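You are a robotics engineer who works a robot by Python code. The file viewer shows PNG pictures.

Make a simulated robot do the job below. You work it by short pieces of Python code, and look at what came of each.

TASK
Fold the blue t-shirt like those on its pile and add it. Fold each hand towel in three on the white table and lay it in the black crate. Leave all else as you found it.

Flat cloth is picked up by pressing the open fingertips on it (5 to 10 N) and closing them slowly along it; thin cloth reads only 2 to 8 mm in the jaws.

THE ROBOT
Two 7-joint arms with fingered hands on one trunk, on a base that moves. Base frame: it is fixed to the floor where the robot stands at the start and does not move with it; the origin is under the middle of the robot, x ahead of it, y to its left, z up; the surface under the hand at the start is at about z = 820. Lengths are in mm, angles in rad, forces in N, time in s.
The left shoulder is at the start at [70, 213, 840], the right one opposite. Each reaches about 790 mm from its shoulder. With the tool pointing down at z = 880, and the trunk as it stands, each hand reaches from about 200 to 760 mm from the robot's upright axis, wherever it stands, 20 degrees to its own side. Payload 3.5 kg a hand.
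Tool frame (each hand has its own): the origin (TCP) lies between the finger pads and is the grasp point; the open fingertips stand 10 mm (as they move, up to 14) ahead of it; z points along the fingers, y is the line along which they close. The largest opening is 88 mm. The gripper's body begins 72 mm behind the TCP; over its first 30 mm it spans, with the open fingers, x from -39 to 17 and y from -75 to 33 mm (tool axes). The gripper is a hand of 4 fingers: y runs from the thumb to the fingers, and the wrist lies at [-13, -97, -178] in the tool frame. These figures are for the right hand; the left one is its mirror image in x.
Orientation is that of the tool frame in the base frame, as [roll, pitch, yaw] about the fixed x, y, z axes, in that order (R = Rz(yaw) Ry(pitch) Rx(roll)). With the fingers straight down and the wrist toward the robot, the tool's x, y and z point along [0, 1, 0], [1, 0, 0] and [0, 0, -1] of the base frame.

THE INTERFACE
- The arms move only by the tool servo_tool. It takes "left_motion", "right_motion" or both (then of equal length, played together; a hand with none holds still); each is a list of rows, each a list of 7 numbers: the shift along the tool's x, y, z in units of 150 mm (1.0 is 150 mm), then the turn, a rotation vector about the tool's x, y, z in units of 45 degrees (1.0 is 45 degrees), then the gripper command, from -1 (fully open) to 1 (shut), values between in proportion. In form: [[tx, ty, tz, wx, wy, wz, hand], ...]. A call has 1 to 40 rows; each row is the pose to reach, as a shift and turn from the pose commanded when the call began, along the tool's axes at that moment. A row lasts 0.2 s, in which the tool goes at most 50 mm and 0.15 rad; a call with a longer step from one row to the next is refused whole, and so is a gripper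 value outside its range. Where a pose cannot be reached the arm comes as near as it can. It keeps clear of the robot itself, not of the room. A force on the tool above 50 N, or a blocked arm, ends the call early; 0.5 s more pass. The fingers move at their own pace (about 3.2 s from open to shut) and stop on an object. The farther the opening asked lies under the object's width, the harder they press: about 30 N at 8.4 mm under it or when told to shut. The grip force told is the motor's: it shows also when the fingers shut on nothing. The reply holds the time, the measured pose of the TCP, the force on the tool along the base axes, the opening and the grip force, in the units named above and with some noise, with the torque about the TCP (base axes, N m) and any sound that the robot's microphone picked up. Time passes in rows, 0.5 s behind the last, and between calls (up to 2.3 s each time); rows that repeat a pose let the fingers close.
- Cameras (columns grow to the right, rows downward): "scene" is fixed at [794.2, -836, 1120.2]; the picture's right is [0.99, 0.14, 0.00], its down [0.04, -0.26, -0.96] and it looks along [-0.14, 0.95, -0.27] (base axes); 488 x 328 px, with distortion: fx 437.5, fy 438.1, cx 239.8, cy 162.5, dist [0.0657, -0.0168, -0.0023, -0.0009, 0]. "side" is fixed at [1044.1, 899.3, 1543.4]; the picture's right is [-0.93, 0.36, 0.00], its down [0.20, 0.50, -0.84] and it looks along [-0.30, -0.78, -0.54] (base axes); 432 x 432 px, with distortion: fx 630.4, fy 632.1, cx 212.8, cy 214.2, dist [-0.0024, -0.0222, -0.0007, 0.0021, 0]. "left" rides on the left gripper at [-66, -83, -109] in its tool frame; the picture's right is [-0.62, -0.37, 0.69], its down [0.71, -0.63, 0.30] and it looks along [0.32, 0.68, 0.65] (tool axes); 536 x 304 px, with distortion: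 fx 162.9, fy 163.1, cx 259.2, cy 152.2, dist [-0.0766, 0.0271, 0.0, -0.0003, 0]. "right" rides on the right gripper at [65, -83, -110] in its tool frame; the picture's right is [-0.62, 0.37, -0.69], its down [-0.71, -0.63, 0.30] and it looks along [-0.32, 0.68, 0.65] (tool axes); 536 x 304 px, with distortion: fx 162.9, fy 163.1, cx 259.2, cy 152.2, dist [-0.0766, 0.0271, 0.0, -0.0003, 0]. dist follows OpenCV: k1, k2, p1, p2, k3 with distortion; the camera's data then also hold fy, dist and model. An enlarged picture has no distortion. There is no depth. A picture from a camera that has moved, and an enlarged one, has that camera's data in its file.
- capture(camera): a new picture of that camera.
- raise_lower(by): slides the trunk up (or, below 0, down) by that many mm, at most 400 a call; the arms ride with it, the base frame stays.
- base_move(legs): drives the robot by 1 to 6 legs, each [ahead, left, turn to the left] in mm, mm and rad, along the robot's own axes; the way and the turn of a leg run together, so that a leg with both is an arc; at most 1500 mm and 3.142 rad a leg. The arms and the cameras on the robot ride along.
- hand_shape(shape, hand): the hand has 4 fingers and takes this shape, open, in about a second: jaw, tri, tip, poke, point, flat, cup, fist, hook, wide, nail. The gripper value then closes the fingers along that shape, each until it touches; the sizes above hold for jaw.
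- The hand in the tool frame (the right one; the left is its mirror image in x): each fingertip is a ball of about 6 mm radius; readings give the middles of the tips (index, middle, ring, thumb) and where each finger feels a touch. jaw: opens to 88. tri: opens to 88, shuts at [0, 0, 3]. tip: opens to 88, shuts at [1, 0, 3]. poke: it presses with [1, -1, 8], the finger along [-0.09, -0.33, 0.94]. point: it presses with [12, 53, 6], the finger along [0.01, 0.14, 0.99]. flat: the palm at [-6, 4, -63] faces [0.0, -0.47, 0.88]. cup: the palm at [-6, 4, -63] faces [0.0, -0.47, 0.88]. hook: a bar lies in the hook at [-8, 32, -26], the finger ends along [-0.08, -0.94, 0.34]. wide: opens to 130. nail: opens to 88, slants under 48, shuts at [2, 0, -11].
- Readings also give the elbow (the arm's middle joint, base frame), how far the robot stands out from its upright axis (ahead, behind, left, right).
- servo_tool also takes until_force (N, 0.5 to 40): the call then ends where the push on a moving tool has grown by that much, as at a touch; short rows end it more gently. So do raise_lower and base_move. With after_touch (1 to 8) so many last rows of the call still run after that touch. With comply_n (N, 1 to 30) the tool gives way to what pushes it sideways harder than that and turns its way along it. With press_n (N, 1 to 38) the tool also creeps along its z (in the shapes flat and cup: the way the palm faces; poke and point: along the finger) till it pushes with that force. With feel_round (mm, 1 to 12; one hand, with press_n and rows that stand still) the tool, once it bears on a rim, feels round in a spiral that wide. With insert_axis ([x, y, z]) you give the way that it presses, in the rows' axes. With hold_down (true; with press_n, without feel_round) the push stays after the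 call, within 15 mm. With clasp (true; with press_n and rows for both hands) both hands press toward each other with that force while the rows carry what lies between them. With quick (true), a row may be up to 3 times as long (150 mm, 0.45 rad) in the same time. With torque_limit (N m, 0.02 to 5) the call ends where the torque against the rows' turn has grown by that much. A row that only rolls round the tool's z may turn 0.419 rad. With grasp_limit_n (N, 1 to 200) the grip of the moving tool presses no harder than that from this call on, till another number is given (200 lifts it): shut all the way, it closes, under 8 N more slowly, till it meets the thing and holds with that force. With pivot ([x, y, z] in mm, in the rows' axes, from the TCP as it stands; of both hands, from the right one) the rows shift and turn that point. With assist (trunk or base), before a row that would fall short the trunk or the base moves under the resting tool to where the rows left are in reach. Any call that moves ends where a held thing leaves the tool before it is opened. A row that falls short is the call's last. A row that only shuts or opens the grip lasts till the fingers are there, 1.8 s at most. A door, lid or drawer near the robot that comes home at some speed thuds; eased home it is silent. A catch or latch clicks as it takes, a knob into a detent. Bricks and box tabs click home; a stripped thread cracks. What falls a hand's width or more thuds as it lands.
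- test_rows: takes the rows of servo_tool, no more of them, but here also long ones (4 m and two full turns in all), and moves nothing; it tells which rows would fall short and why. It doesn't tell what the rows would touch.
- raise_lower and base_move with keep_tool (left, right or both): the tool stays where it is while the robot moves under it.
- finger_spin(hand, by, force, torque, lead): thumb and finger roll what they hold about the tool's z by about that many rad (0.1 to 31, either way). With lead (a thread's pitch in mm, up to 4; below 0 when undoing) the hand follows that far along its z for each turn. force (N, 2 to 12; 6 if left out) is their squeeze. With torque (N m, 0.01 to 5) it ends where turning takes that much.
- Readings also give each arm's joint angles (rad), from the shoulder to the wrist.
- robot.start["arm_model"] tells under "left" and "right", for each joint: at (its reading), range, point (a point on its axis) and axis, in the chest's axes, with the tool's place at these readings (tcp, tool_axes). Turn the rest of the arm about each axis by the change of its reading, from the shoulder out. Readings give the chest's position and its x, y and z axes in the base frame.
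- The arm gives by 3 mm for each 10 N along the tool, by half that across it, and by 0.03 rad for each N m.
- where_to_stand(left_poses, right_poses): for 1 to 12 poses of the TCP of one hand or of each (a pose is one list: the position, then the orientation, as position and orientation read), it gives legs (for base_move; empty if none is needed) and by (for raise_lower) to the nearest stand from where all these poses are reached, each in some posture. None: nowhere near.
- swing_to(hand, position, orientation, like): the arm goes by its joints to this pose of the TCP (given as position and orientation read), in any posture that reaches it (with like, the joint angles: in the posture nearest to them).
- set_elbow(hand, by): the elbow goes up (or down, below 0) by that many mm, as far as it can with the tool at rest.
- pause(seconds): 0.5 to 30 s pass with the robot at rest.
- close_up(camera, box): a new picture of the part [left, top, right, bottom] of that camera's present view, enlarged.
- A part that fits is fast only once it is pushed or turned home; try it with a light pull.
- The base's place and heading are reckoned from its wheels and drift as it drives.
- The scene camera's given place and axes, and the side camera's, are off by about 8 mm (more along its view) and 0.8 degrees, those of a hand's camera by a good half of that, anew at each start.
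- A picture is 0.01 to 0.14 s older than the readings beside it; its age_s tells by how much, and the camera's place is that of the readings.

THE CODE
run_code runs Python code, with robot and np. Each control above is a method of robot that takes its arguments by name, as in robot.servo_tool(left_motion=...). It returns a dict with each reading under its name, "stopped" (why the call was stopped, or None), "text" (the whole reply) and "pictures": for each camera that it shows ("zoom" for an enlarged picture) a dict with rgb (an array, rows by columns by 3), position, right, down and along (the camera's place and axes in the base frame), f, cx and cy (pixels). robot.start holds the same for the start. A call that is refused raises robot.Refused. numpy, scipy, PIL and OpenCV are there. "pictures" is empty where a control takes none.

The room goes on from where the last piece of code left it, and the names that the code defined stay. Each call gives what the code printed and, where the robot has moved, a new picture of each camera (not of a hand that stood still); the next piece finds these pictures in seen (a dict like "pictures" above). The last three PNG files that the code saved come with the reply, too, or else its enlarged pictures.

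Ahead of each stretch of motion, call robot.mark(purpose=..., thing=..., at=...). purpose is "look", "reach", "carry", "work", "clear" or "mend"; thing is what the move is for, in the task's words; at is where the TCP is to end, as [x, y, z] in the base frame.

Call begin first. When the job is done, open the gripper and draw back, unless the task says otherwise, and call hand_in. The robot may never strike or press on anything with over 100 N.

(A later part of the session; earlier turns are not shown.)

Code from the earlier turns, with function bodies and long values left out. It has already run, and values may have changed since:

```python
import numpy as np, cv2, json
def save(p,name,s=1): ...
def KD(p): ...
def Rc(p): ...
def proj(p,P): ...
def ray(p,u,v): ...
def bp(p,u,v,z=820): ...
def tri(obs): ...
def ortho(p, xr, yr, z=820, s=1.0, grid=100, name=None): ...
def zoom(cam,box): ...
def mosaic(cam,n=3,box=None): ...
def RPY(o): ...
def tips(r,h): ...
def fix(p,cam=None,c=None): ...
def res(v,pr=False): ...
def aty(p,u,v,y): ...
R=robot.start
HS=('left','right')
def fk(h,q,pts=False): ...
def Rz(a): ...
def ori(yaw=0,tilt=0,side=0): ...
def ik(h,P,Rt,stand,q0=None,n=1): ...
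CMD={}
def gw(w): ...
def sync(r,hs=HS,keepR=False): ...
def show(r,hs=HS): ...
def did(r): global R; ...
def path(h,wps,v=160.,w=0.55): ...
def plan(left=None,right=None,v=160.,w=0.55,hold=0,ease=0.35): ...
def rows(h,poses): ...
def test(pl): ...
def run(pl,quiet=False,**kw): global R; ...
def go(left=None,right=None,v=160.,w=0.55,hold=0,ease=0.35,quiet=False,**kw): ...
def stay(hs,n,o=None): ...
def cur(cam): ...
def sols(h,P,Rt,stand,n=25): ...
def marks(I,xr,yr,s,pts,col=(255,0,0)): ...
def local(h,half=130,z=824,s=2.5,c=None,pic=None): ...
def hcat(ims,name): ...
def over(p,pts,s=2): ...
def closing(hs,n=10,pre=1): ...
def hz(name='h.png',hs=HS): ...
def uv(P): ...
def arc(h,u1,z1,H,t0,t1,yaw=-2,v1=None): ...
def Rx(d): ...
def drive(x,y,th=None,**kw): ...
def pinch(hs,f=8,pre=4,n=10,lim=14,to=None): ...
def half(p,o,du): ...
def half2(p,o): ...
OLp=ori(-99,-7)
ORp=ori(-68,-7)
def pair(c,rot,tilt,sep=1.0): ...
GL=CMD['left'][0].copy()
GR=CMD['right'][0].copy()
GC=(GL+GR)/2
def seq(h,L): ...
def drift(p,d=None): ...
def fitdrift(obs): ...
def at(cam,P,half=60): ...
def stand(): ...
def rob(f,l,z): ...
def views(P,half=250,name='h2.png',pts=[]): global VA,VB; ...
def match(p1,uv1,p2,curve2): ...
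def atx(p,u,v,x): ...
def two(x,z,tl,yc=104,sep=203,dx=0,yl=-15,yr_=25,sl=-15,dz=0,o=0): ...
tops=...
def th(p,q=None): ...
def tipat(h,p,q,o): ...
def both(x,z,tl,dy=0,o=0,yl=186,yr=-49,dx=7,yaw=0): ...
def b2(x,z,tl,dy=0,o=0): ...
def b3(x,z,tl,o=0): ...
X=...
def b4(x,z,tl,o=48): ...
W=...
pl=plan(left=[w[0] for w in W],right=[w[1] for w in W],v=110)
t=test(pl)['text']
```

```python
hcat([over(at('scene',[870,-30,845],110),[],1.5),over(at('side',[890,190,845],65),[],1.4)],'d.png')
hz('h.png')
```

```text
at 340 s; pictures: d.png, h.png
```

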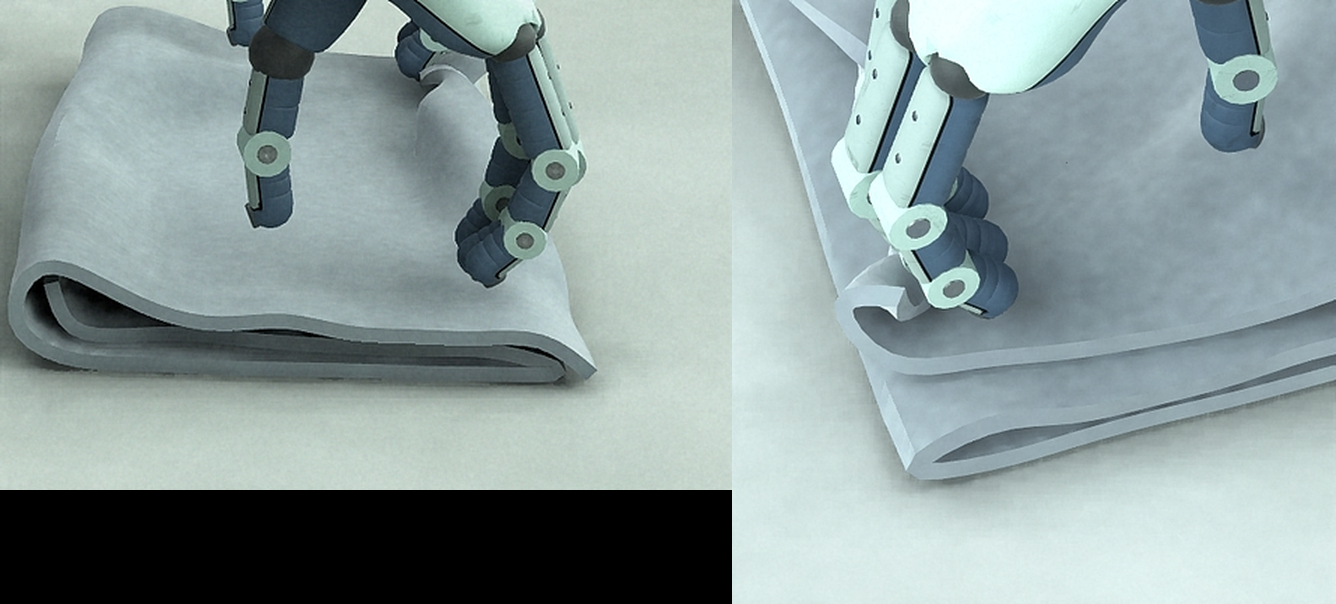

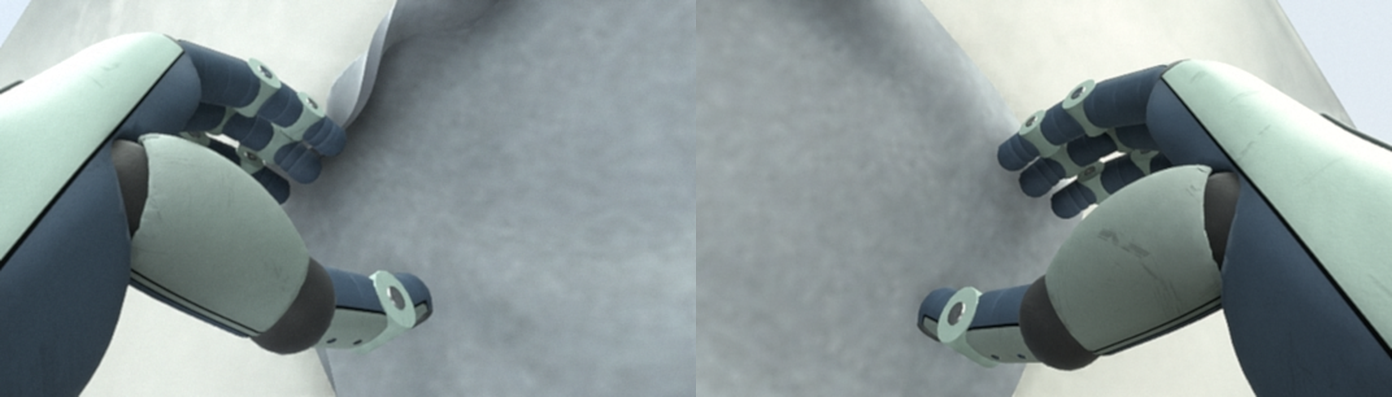

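```python
W=[b4(862,870,2,48),b4(866,881,8,48),b4(885,884,8,48),b4(905,880,4,48)]
pl=plan(left=[w[0] for w in W],v=60)
t=test(pl)['text']; print(t[:200])
if 'every row' in t:
    robot.mark(purpose='work',thing='grey hand towel',at=[905,170,880])
    run(pl)
    hcat([over(at('scene',[860,-30,845],120),[],1.5),over(at('side',[870,130,845],130),[],1.4)],'c.png')
    hcat([local('left',110,836,c=[860,150,0]),local('right',110,836,c=[860,-14,0])],'l.png')
```

```text
6 rows: every row is in reach
left fingertips at the last pose, as now bent (base frame): [[932.0, 166.0, 878.0], [932.0, 180.0, 878.0], [933.0, 194.0, 880.0], [872.0, 171.0, 874.0]]
every row is in reach
left fingertips at the last pose, as now bent (base frame): [[932.0, 166.0, 878.0], [932.0, 180.0, 878.0], [933.0, 194.0, 880.0], [872.0, 171.0, 874.0]]
t 341.1 stop None base [208.1, 110.8, -0.032] chest z 1215.7
  left [903.0, 170.4, 878.0] F [-0.1, 0.0, 0.0] w 47.2 gf 0.1 elb [581.7, 313.8, 1206.1]
   left joints allow a turn about the tool's z of: [0.873, -0.349]
at 341 s; pictures: scene, left, side, c.png, l.png
```

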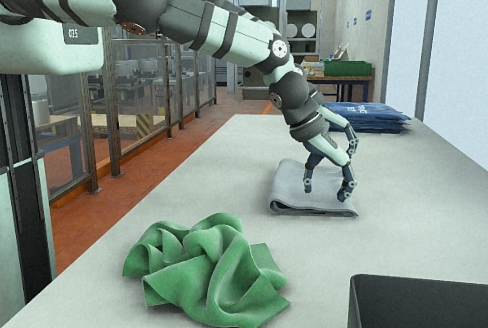

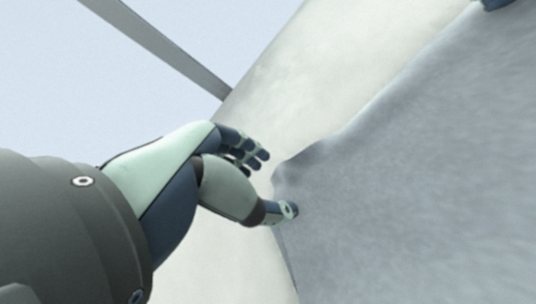

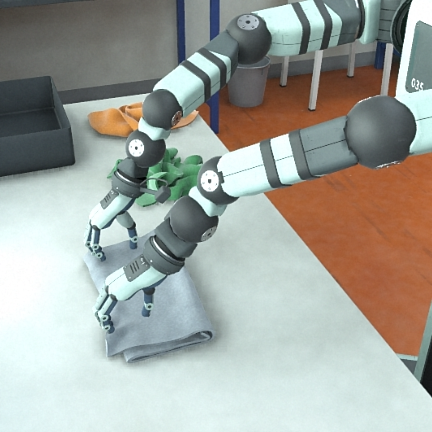

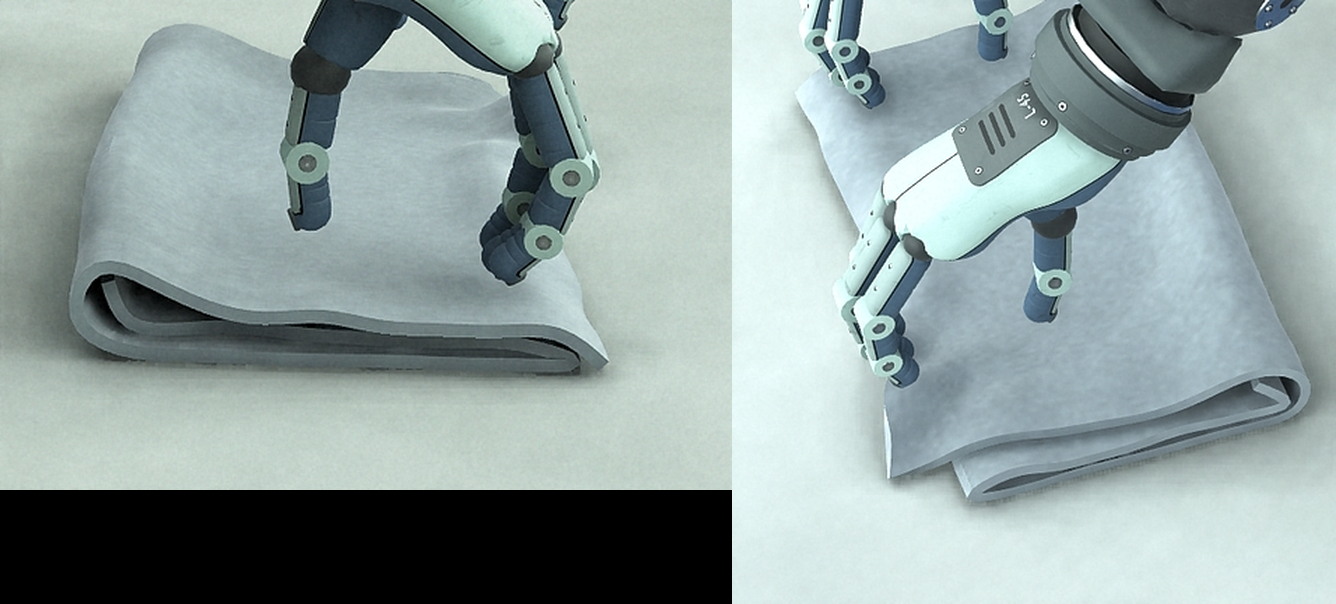

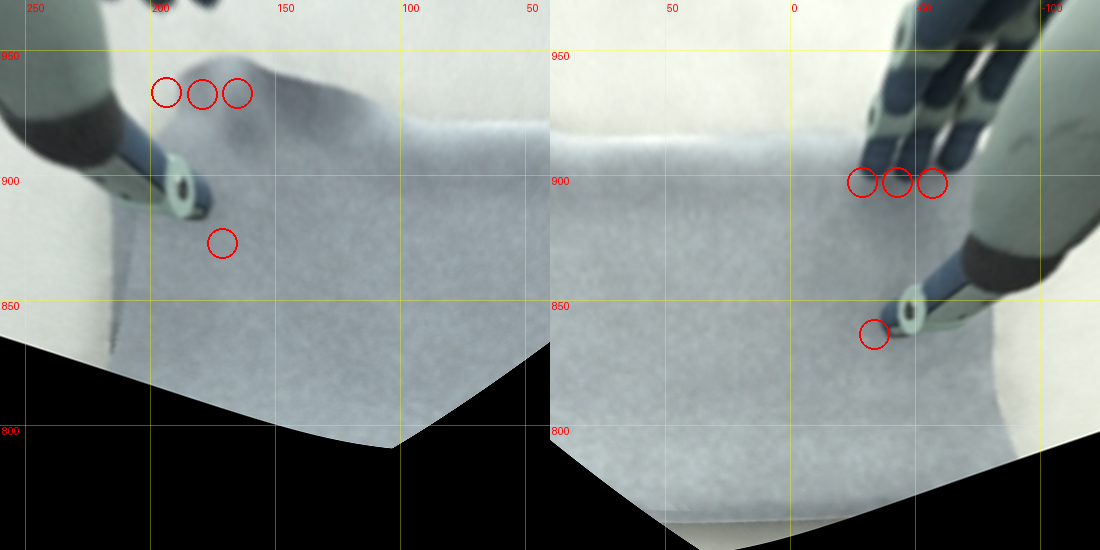

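```python
def thp(p,q,o=48): return np.array(p,float)-q@np.array([0,-(o/2+6.5),2.0])
qL=ori(0,6,-3); qR=ori(0,6,3)
Lw=[(thp(p,qL),qL,48) for p in ([808,170,872],[795,170,851],[770,174,846],[772,174,866])]
Rw=[(thp(p,qR),qR,48) for p in ([797,-34,868],[784,-34,852],[766,-34,847],[768,-34,867])]
pl=plan(left=Lw,right=Rw,v=60)
t=test(pl)['text']; print(t[:200])
if 'every row' in t:
    robot.mark(purpose='work',thing='grey hand towel',at=Lw[-1][0].round().tolist())
    run(pl)
    hcat([over(at('scene',[850,-30,845],120),[],1.5),over(at('side',[850,130,845],130),[],1.4)],'d.png')
    tops((680,1000),(-140,280),z=833,s=1.3)
```

```text
12 rows: every row is in reach
left fingertips at the last pose, as now bent (base frame): [[830.0, 170.0, 871.0], [830.0, 184.0, 870.0], [830.0, 198.0, 872.0], [770.0, 175.0, 864.0]]
right fingertips at the last pose, as now bent (base frame): [[827.0, -29.0, 872.0], [827.0, -43.0, 871.0], [827.0, -57.0, 874.0], [766.0, -34.0, 866.0]]
every row is in reach
left fingertips at the last pose, as now bent (base frame): [[830.0, 170.0, 871.0], [830.0, 184.0, 870.0], [830.0, 198.0, 872.0], [770.0, 175.0, 864.0]]
right fingertips at the l
t 344.6 stop None base [208.1, 110.8, -0.032] chest z 1217.0
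  left [799.6, 174.8, 870.4] F [-0.2, 0.2, 0.0] w 47.2 gf 0.1 elb [575.9, 375.9, 1231.0]
  right [796.6, -34.1, 872.0] F [-0.1, 0.6, 0.0] w 48.0 gf 0.0 elb [534.2, -243.1, 1200.0]
   left joints allow a turn about the tool's z of: [2.094, -1.222] | right joints allow a turn about the tool's z of: [1.396, -2.094]
at 345 s; pictures: scene, right, left, side, d.png, o.png
```

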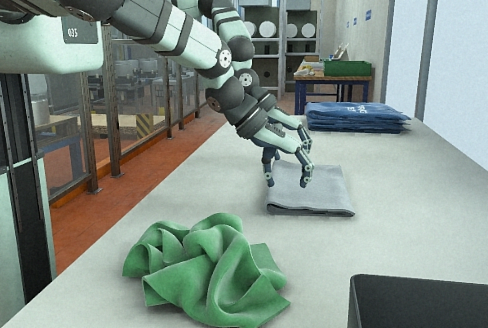

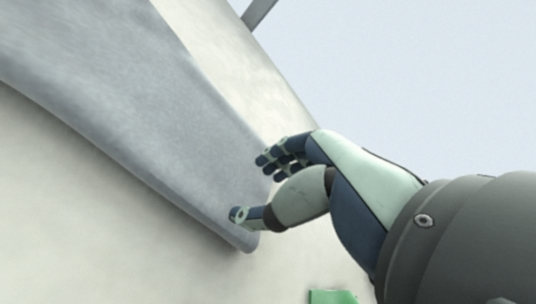

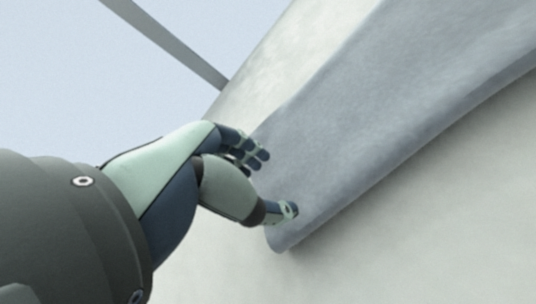

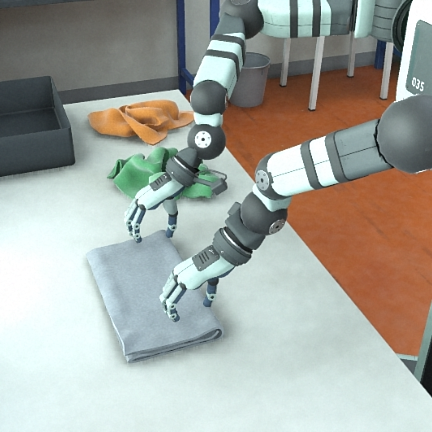

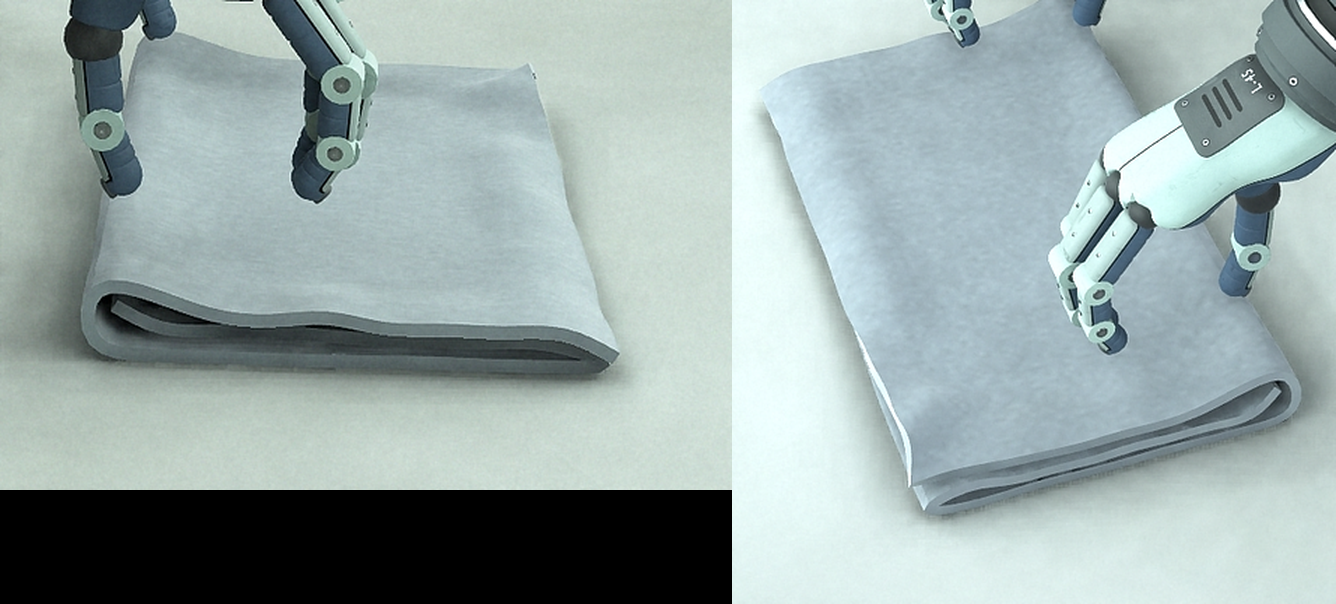

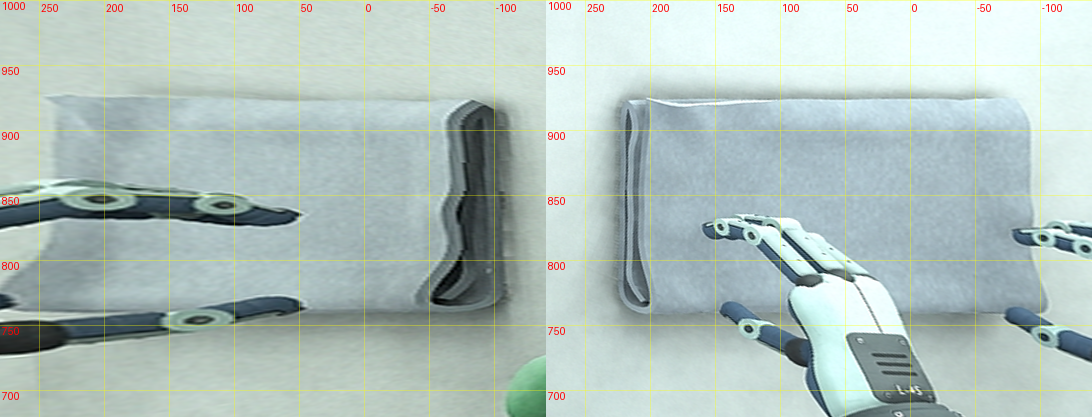

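```python
A=zoom('side',[0,60,130,190]); B=zoom('scene',[330,230,488,328])
A=drift(fix(A,'side')); B=drift(fix(B,'scene'))
hcat([over(A,[],1.6),over(B,[],1.6)],'c.png')
```

```text
at 345 s; pictures: c.png
```

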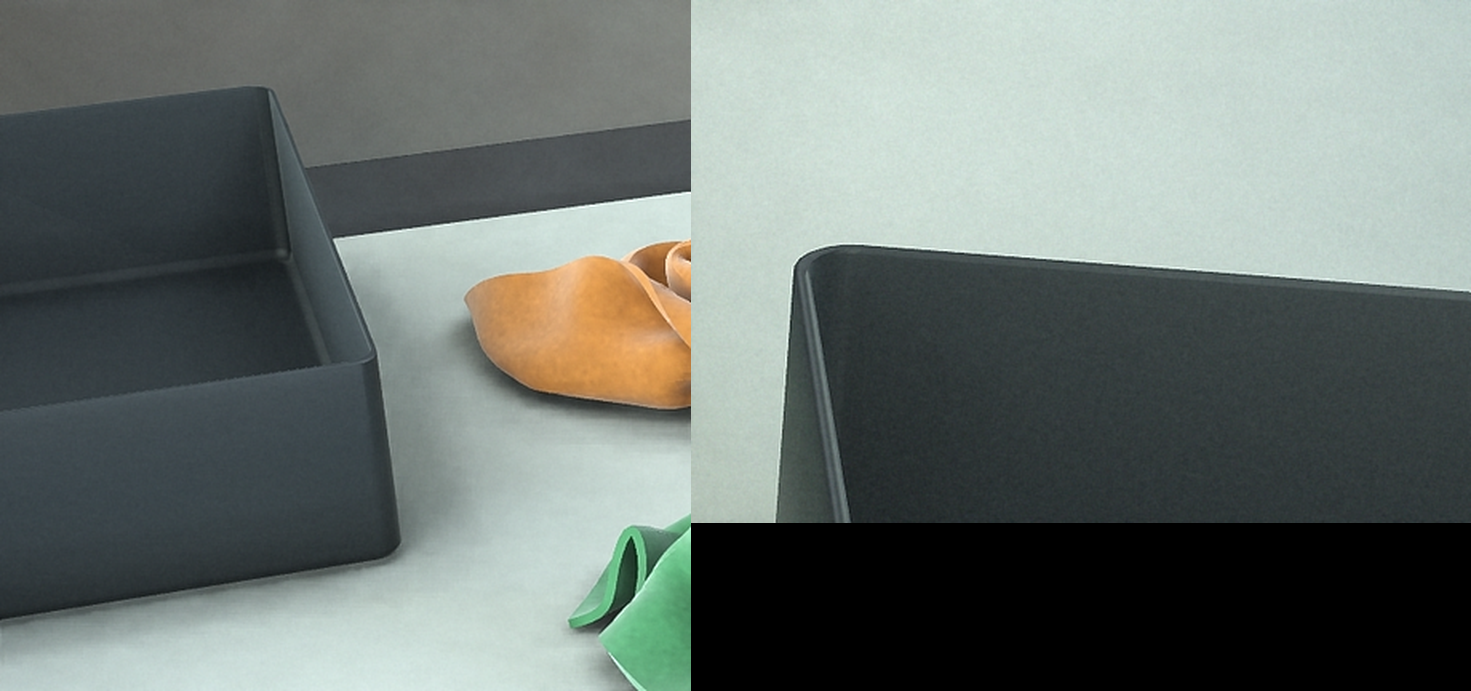

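```python
s=1.6
print('rim NL',tri([(A,376/s,359/s),(B,(797-691)/s,250/s)]))
print('rim NR',bp(A,270/s,85/s,920),'rimL far',bp(A,0,408/s,920),'rimR far',bp(A,0,113/s,920),'foot',bp(A,400/s,553/s,820),bp(A,0,617/s,820),'floor NR',bp(A,290/s,255/s,824),bp(A,0,292/s,824))
for st in [(380,-490,-0.26,1217),(410,-480,-0.26,1217),(420,-470,-0.3,1160),(430,-470,-0.3,1217),(400,-480,-0.26,1130)]:
    out=[]
    for tl in (-25,-10,0,12):
        out.append([round(ik(h,[1045,y,850],ori(0,tl,sd),st)[0]) for h,y,sd in (('left',-546,-3),('right',-750,3))])
    print(st,round(np.hypot(st[0]-527,st[1]+773)),out)
```

```text
rim NL (array([ 868.773, -459.782,  919.997]), [0.4059849020253277, 0.40598490202522847])
rim NR [ 856.51 -815.77  920.  ] rimL far [1027.222 -470.639  920.   ] rimR far [ 991.737 -827.029  920.   ] foot [ 869.241 -467.575  820.   ] [1044.867 -474.018  820.   ] floor NR [ 858.91  -818.475  824.   ] [1009.057 -826.445  824.   ]
(380, -490, -0.26, 1217) 319 [[6, 53], [0, 20], [0, 0], [0, 0]]
(410, -480, -0.26, 1217) 315 [[0, 33], [0, 0], [0, 0], [0, 0]]
(420, -470, -0.3, 1160) 321 [[0, 23], [0, 0], [0, 0], [0, 0]]
(430, -470, -0.3, 1217) 318 [[0, 26], [0, 0], [0, 0], [0, 0]]
(400, -480, -0.26, 1130) 319 [[0, 27], [0, 0], [0, 0], [0, 0]]
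at 345 s; pictures: none, as the robot has not moved
```

```python
robot.mark(purpose='reach',thing='grey hand towel',at=[903,168,838])
drive(306,108)
qL=ori(0,-13,-3); qR=ori(0,-13,3)
pl=plan(left=[([904,168,858],qL,50),([903,168,840],qL,50)],right=[([903,-34,858],qR,50),([902,-34,840],qR,50)],v=70)
t=test(pl)['text']; print(t[:100])
if 'every row' in t:
    run(pl); print(tips(R,'left').round(),tips(R,'right').round())
    hcat([local('left',70,830),local('right',70,830)],'l.png')
    hcat([over(at('scene',[900,-60,835],60),[],1.4),over(at('side',[900,180,835],60),[],1.2)],'d.png')
```

```text
t 346.6 stop None base [309.5, 108.9, -0.032] chest z 1217.1
  left [899.2, 172.5, 870.5] F [0.0, -0.1, -0.1] w 47.2 gf 0.1 elb [676.1, 374.0, 1231.0]
  right [896.6, -35.7, 872.1] F [0.1, 0.7, 0.0] w 48.0 gf 0.0 elb [635.0, -244.9, 1199.9]
5 rows: every row is in reach
left fingertips at the last pose, as now bent (base frame): [[933.0, 163.0, 831.0], [933.0, 177.0, 830.0], [933.0, 191.0, 832.0], [873.0, 168.0, 844.0]]
right fingertips at the last pose, as now bent (base frame): [[931.0, -29.0, 831.0], [931.0, -43.0, 829.0], [932.0, -57.0, 832.0], [872.0, -34.0, 844.0]]
every row is in reach
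left fingertips at the last pose, as now bent (base frame): [[933.0, 163.0, 83
t 348.3 stop None base [309.5, 108.9, -0.032] chest z 1217.1
  left [903.7, 168.3, 840.0] F [-0.1, 0.4, 0.2] w 49.1 gf 0.0 elb [680.9, 336.9, 1211.1]
  right [902.3, -34.3, 840.1] F [0.2, 0.3, 0.6] w 49.4 gf 0.1 elb [656.0, -190.1, 1191.1]
   left joints allow a turn about the tool's z of: [1.396, -0.524] | right joints allow a turn about the tool's z of: [0.698, -1.222]
[[932. 163. 831.]
 [934. 177. 830.]
 [934. 191. 832.]
 [873. 169. 843.]] [[931. -29. 831.]
 [931. -43. 829.]
 [932. -58. 832.]
 [871. -34. 844.]]
at 348 s; pictures: scene, right, left, side, l.png, d.png
```

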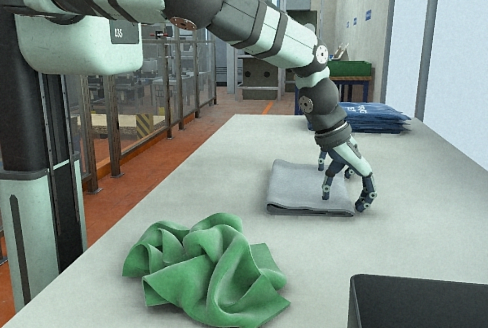

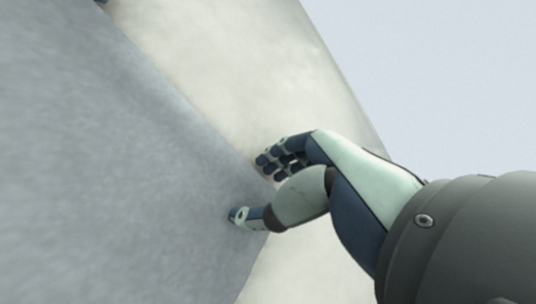

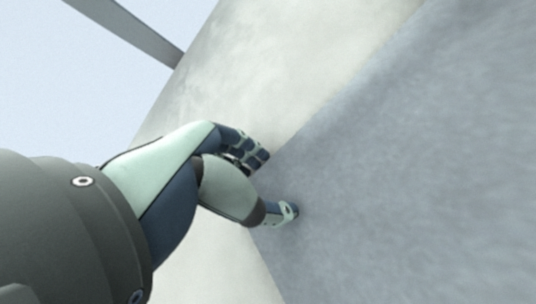

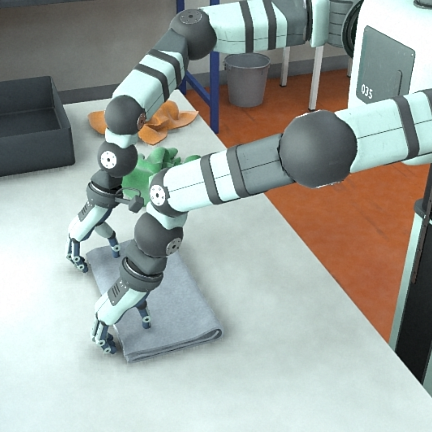

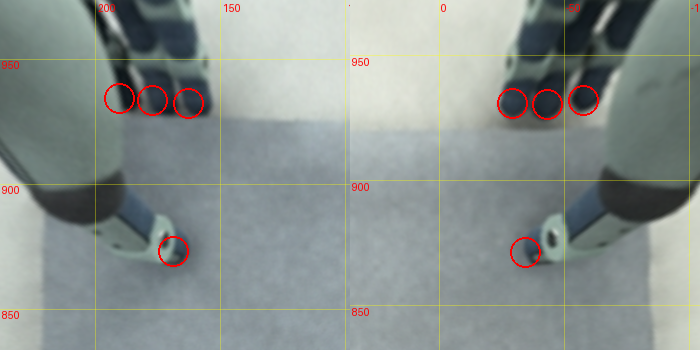

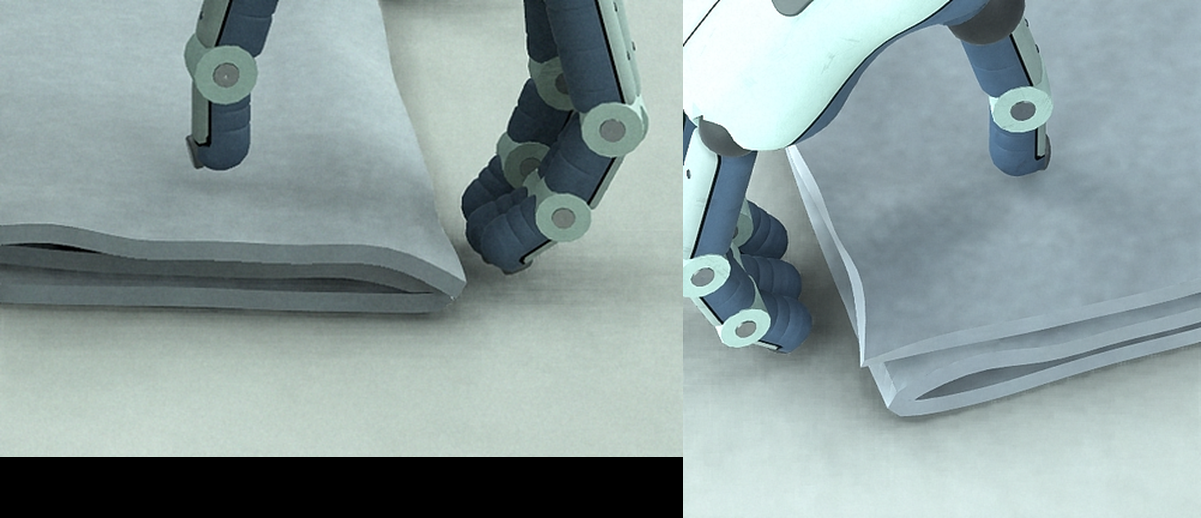

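```python
robot.mark(purpose='reach',thing='grey hand towel',at=[903,168,835])
r=pinch(HS,f=5,pre=4,n=10,lim=14)
hcat([over(at('scene',[870,-60,840],100),[],1.4),over(at('side',[880,180,835],80),[],1.2)],'c.png')
```

```text
pressed [([904.4, 167.8, 837.8], [0.7, 0.5, 4.6]), ([902.0, -34.0, 836.2], [0.8, -0.1, 4.3])]
t 354.2 stop None base [309.5, 108.9, -0.03] chest z 1216.8
  left [902.4, 166.8, 836.0] F [-0.7, -0.3, 5.5] w 13.1 gf 14.3 elb [681.1, 334.0, 1206.9]
  right [900.2, -32.9, 834.1] F [-0.6, 1.5, 5.2] w 12.0 gf 14.3 elb [655.9, -187.9, 1186.9]
   left joints allow a turn about the tool's z of: [1.222, -0.524] | right joints allow a turn about the tool's z of: [0.698, -1.222]
[[[-4.3, 11.6, 2.1], [8.8, 10.9, 2.2], [22.7, 7.6, 0.1], [-0.7, -7.7, 1.0]], [[5.2, 10.6, 3.0], [-9.0, 9.4, 1.3], [-24.4, 8.0, 0.5], [0.7, -7.5, 0.7]]]
at 354 s; pictures: scene, right, left, side, c.png
```

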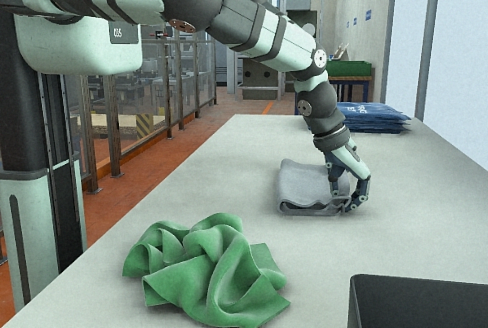

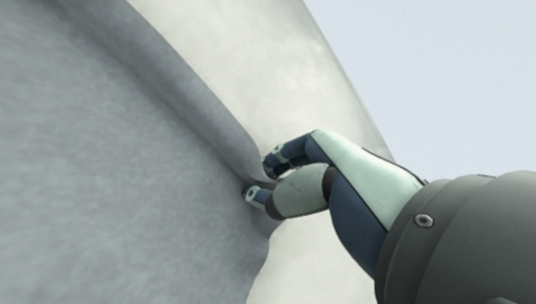

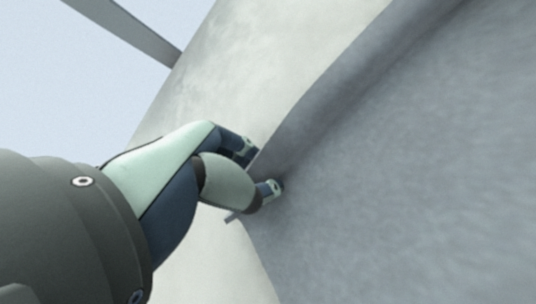

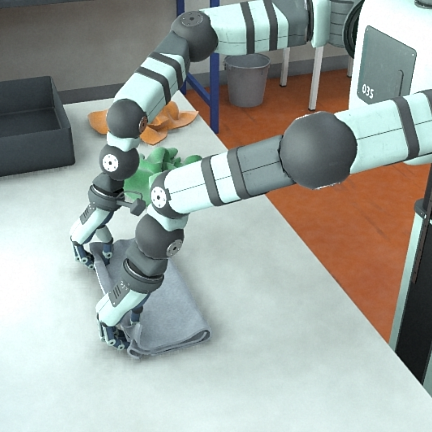

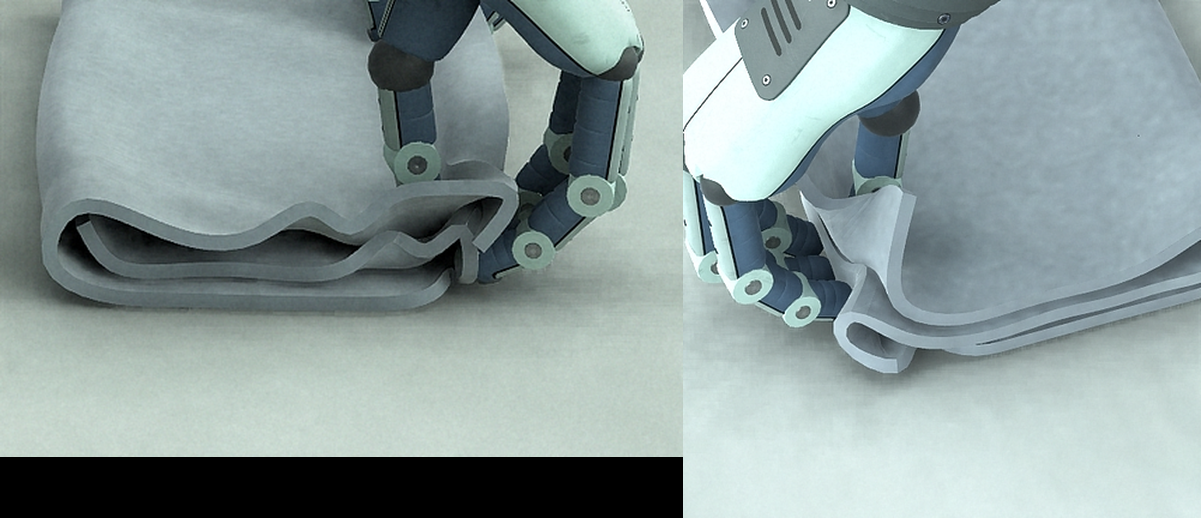

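```python
sync(R,keepR=True)
def grip():
    global GL,GR,GC,OLp,ORp
    GL=CMD['left'][0].copy(); GR=CMD['right'][0].copy(); zz=(GL[2]+GR[2])/2; GL[2]=GR[2]=zz; GC=(GL+GR)/2; OLp=CMD['left'][1]; ORp=CMD['right'][1]
grip(); print(GL,GR,GC)
def gop(W,v=140,**kw):
    pl=plan(left=[w[0] for w in W],right=[w[1] for w in W],v=v); t=test(pl)['text']
    if 'every row' not in t: print(t[:500]); return None
    return run(pl,**kw)
# which way does pair() tip?
print(pair(GC,0,10)[0][1][:,2].round(2), OLp[:,2].round(2))
```

```text
[902.4  166.8  835.05] [900.2  -32.9  835.05] [901.3   66.95 835.05]
[-0.05 -0.05 -1.  ] [-0.22 -0.05 -0.97]
at 354 s; pictures: none, as the robot has not moved
```

```python
robot.mark(purpose='carry',thing='grey hand towel',at=[826,60,1100])
r=gop([pair([895,67,880],0,2),pair([850,66,965],2,8),pair([826,60,1100],11.5,13)],v=150)
hcat([over(at('scene',[830,0,1030],150),[],1.4),over(at('side',[830,80,1030],170),[],1.3)],'d.png')
```

```text
10 rows: every row is in reach
left fingertips at the last pose, as now bent (base frame): [[819.0, 156.0, 1095.0], [816.0, 170.0, 1094.0], [810.0, 183.0, 1095.0], [800.0, 156.0, 1096.0]]
right fingertips at the last pose, as now bent (base frame): [[854.0, -32.0, 1095.0], [856.0, -46.0, 1095.0], [857.0, -61.0, 1095.0], [837.0, -40.0, 1097.0]]
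t 357.2 stop None base [309.5, 108.9, -0.032] chest z 1217.0
  left [806.9, 158.5, 1097.3] F [-0.2, 0.0, -0.6] w 9.6 gf 13.9 elb [607.1, 360.1, 1410.0]
  right [844.3, -39.3, 1097.9] F [-0.1, 0.6, 0.0] w 6.6 gf 14.2 elb [588.9, -279.0, 1323.9]
   left joints allow a turn about the tool's z of: [4.014, -1.047] | right joints allow a turn about the tool's z of: [1.745, -4.189]
at 357 s; pictures: scene, right, left, side, d.png
```

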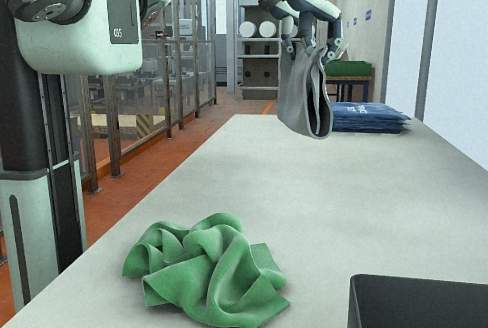

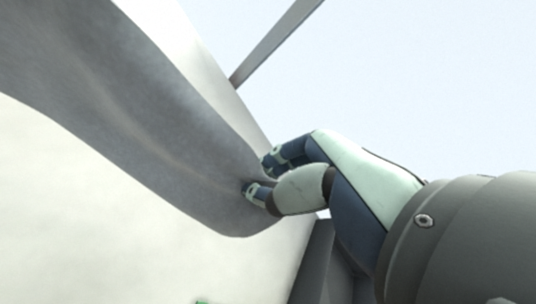

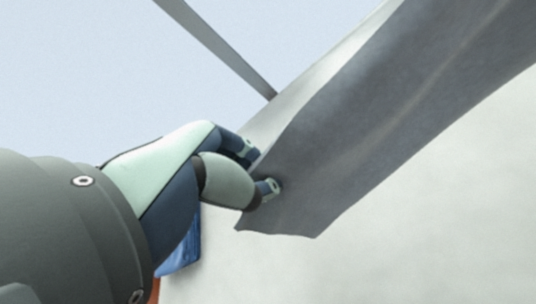

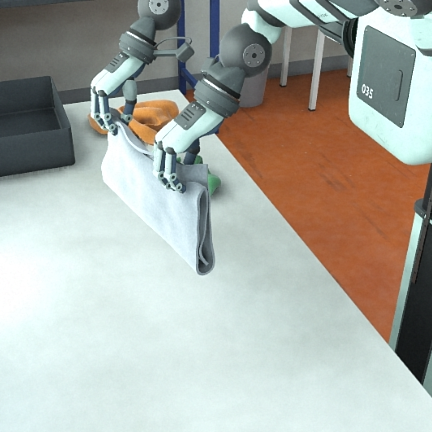

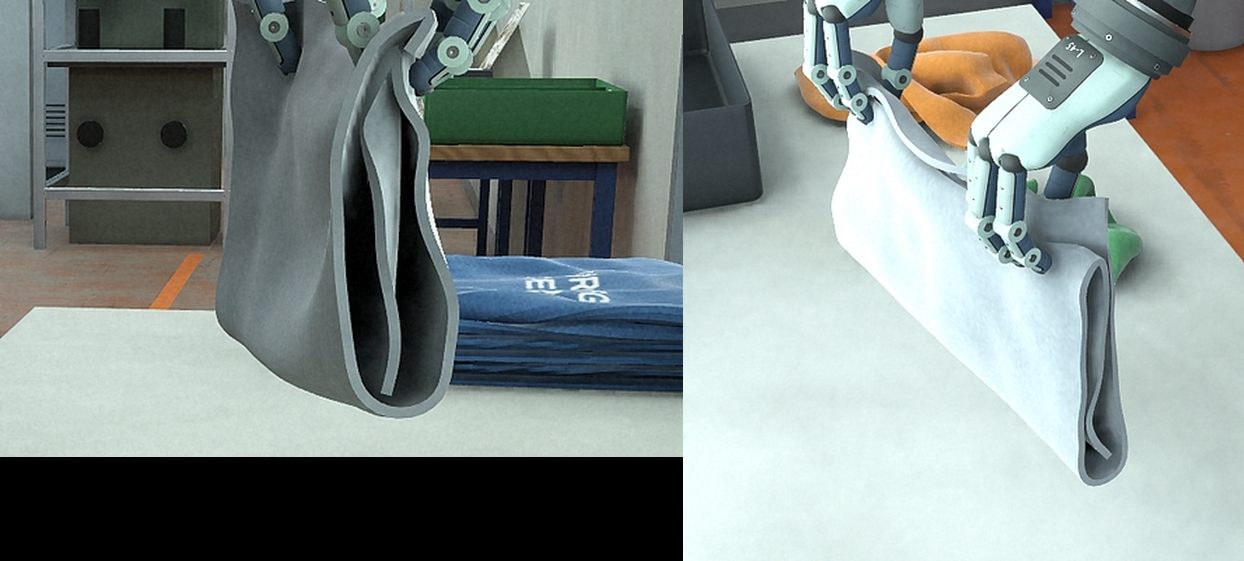

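```python
robot.mark(purpose='carry',thing='grey hand towel',at=[905,-645,1100])
drive(415,-475,-0.27)
hcat([over(cur('left'),[],1.6),over(cur('right'),[],1.6)],'hh.png')
```

```text
t 361.1 stop None base [410.4, -503.5, -0.274] chest z 1217.0
  left [905.3, -569.9, 1097.1] F [0.2, 0.0, -0.3] w 9.5 gf 13.5 elb [759.9, -328.0, 1410.1]
  right [894.1, -770.6, 1098.4] F [0.0, 0.6, 0.0] w 5.8 gf 13.8 elb [588.0, -944.1, 1325.0]
at 361 s; pictures: scene, right, left, side, hh.png
```

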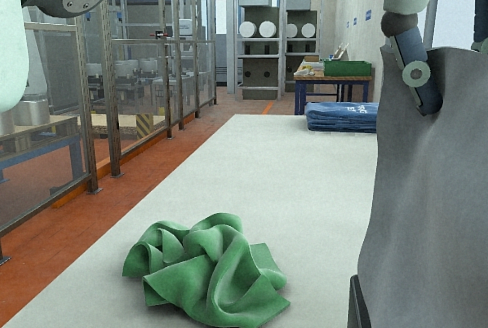

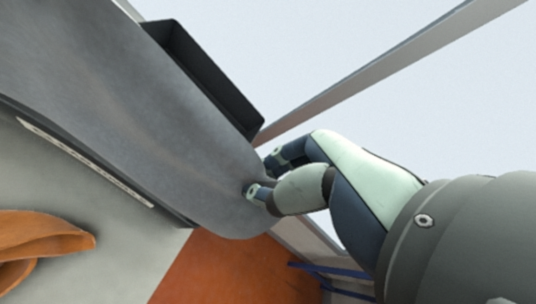

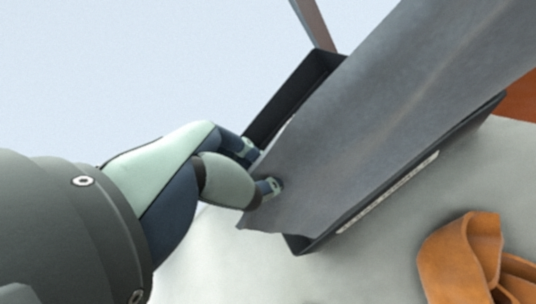

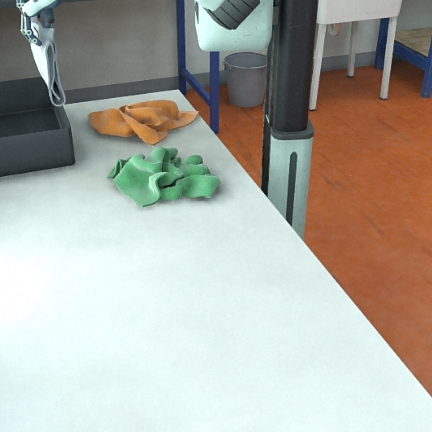

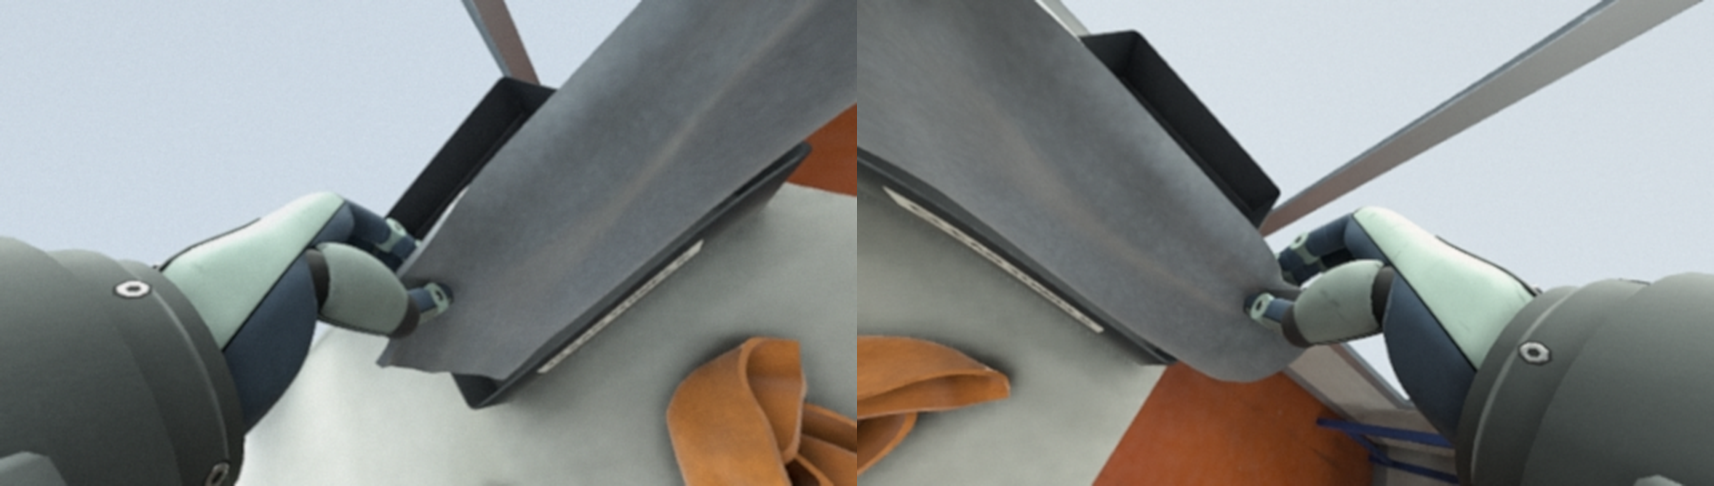

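```python
PLc=fix(cur('left'),'left'); PRc=fix(cur('right'),'right'); s=1.6
print('NL',bp(PLc,473/s,409/s,920),'FL',bp(PLc,504/s,76/s,920),'NR',bp(PLc,809/s,143/s,920))
print('NR',bp(PRc,(1182-857)/s,362/s,920),'FR',bp(PRc,(1281-857)/s,195/s,920),'FL',bp(PRc,(1138-857)/s,30/s,920))
print('towel bottom L end',bp(PLc,527/s,372/s,968),' R end',bp(PRc,(1225-857)/s,380/s,968))
A=drift(fix(zoom('side',[0,0,130,130]),'side'))
hcat([over(A,[R['left_position'],R['right_position']],1.5)],'c.png')
```

```text
NL [ 881.332 -461.647  920.   ] FL [1228.05  -817.329  920.   ] NR [ 880.955 -814.29   920.   ]
NR [ 883.714 -817.664  920.   ] FR [1220.988 -818.309  920.   ] FL [1237.12  -461.407  920.   ]
towel bottom L end [ 868.482 -551.322  968.   ]  R end [ 880.518 -848.143  968.   ]
at 362 s; pictures: c.png
```

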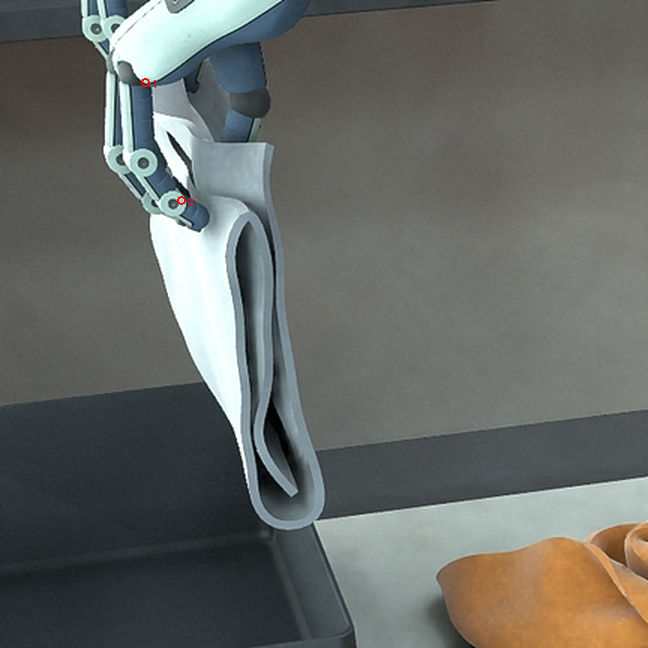

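```python
robot.mark(purpose='carry',thing='grey hand towel',at=[1045,-637,844])
r=gop([pair([938,-637,1075],0.6,13),pair([940,-637,985],0.6,10),pair([955,-637,948],0.6,6),pair([1005,-637,908],0.6,0),pair([1040,-637,866],0.6,-3),pair([1048,-637,845],0.6,-3)],v=130)
A=drift(fix(zoom('side',[0,40,130,170]),'side'))
hcat([over(cur('left'),[],1.3),over(cur('right'),[],1.3),over(A,[],1.0)],'hh.png')
```

```text
13 rows: right hand would fall short: row 12, 13 (row 12: the arm is stretched; short by 9.0 mm and 0.0 rad; the last pose is in reach with the trunk moved by -100.0 mm; with assist the robot looks for a place from which the rows are in reach)
left fingertips at the last pose, as now bent (base frame): [[1058.0, -543.0, 839.0], [1058.0, -530.0, 839.0], [1053.0, -514.0, 841.0], [1042.0, -540.0, 846.0]]
right fingertips at the last pose, as now bent (base frame): [[1057.0, -734.0, 839.0], [1056.0, -747.0, 839.0], [1052.0, -761.0, 841.0], [1041.0, -737.0, 845.0]]
right hand would fall short: row 12, 13 (row 12: the arm is stretched; short by 9.0 mm and 0.0 rad; the last pose is in reach with the trunk moved by -100.0 mm; with assist the robot looks for a place from which the rows are in reach)
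left fingertips at the last pose, as now bent (base frame): [[1058.0, -543.0, 839.0], [1058.0, -530.0, 839.0], [1053.0, -514.0, 841.0], [1042.0, -540.0, 846.0]]
right fingertips at the last pose, as now bent (base frame): [[1057.0, -734.0, 839.0], [1056.0, -747.0,
at 362 s; pictures: scene, side, hh.png
```

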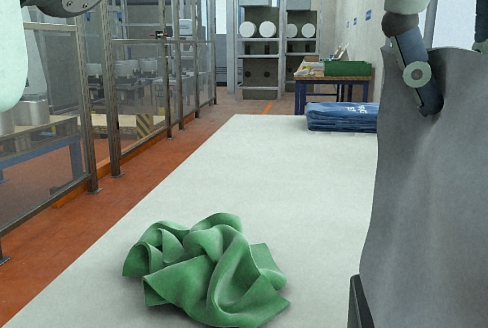

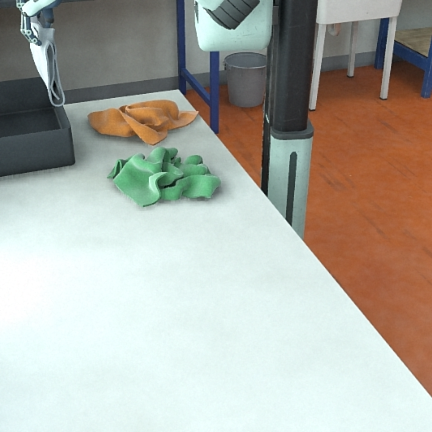

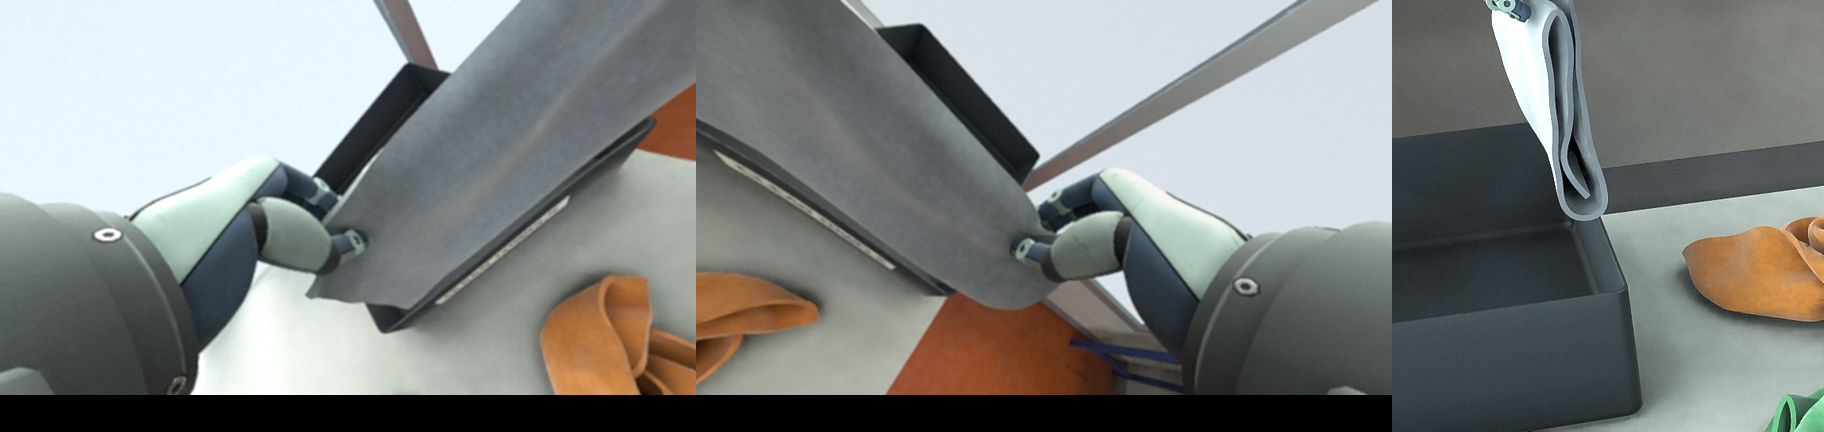

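```python
robot.mark(purpose='carry',thing='grey hand towel',at=[1043,-637,845])
r=gop([pair([936,-637,1075],0.6,13),pair([938,-637,985],0.6,10),pair([952,-637,948],0.6,8),pair([1002,-637,908],0.6,5),pair([1036,-637,866],0.6,4),pair([1043,-637,845],0.6,4)],v=130)
A=drift(fix(zoom('side',[0,40,130,170]),'side'))
hcat([over(cur('left'),[],1.3),over(cur('right'),[],1.3),over(A,[],1.0)],'c.png')
```

```text
13 rows: every row is in reach
left fingertips at the last pose, as now bent (base frame): [[1054.0, -543.0, 840.0], [1054.0, -530.0, 840.0], [1049.0, -514.0, 842.0], [1037.0, -540.0, 845.0]]
right fingertips at the last pose, as now bent (base frame): [[1052.0, -734.0, 840.0], [1051.0, -747.0, 840.0], [1048.0, -761.0, 842.0], [1036.0, -737.0, 844.0]]
t 365.4 stop None base [410.4, -503.7, -0.274] chest z 1217.8
  left [1044.0, -538.1, 845.6] F [-1.4, -0.2, 4.0] w 9.4 gf 14.1 elb [826.9, -366.1, 1227.0]
  right [1045.6, -737.3, 845.3] F [0.2, 0.9, 2.8] w 5.6 gf 14.3 elb [706.1, -731.9, 1140.0]
   left joints allow a turn about the tool's z of: [1.396, -0.524] | right joints allow a turn about the tool's z of: [0.349, -0.175]
at 365 s; pictures: scene, right, left, side, c.png
```

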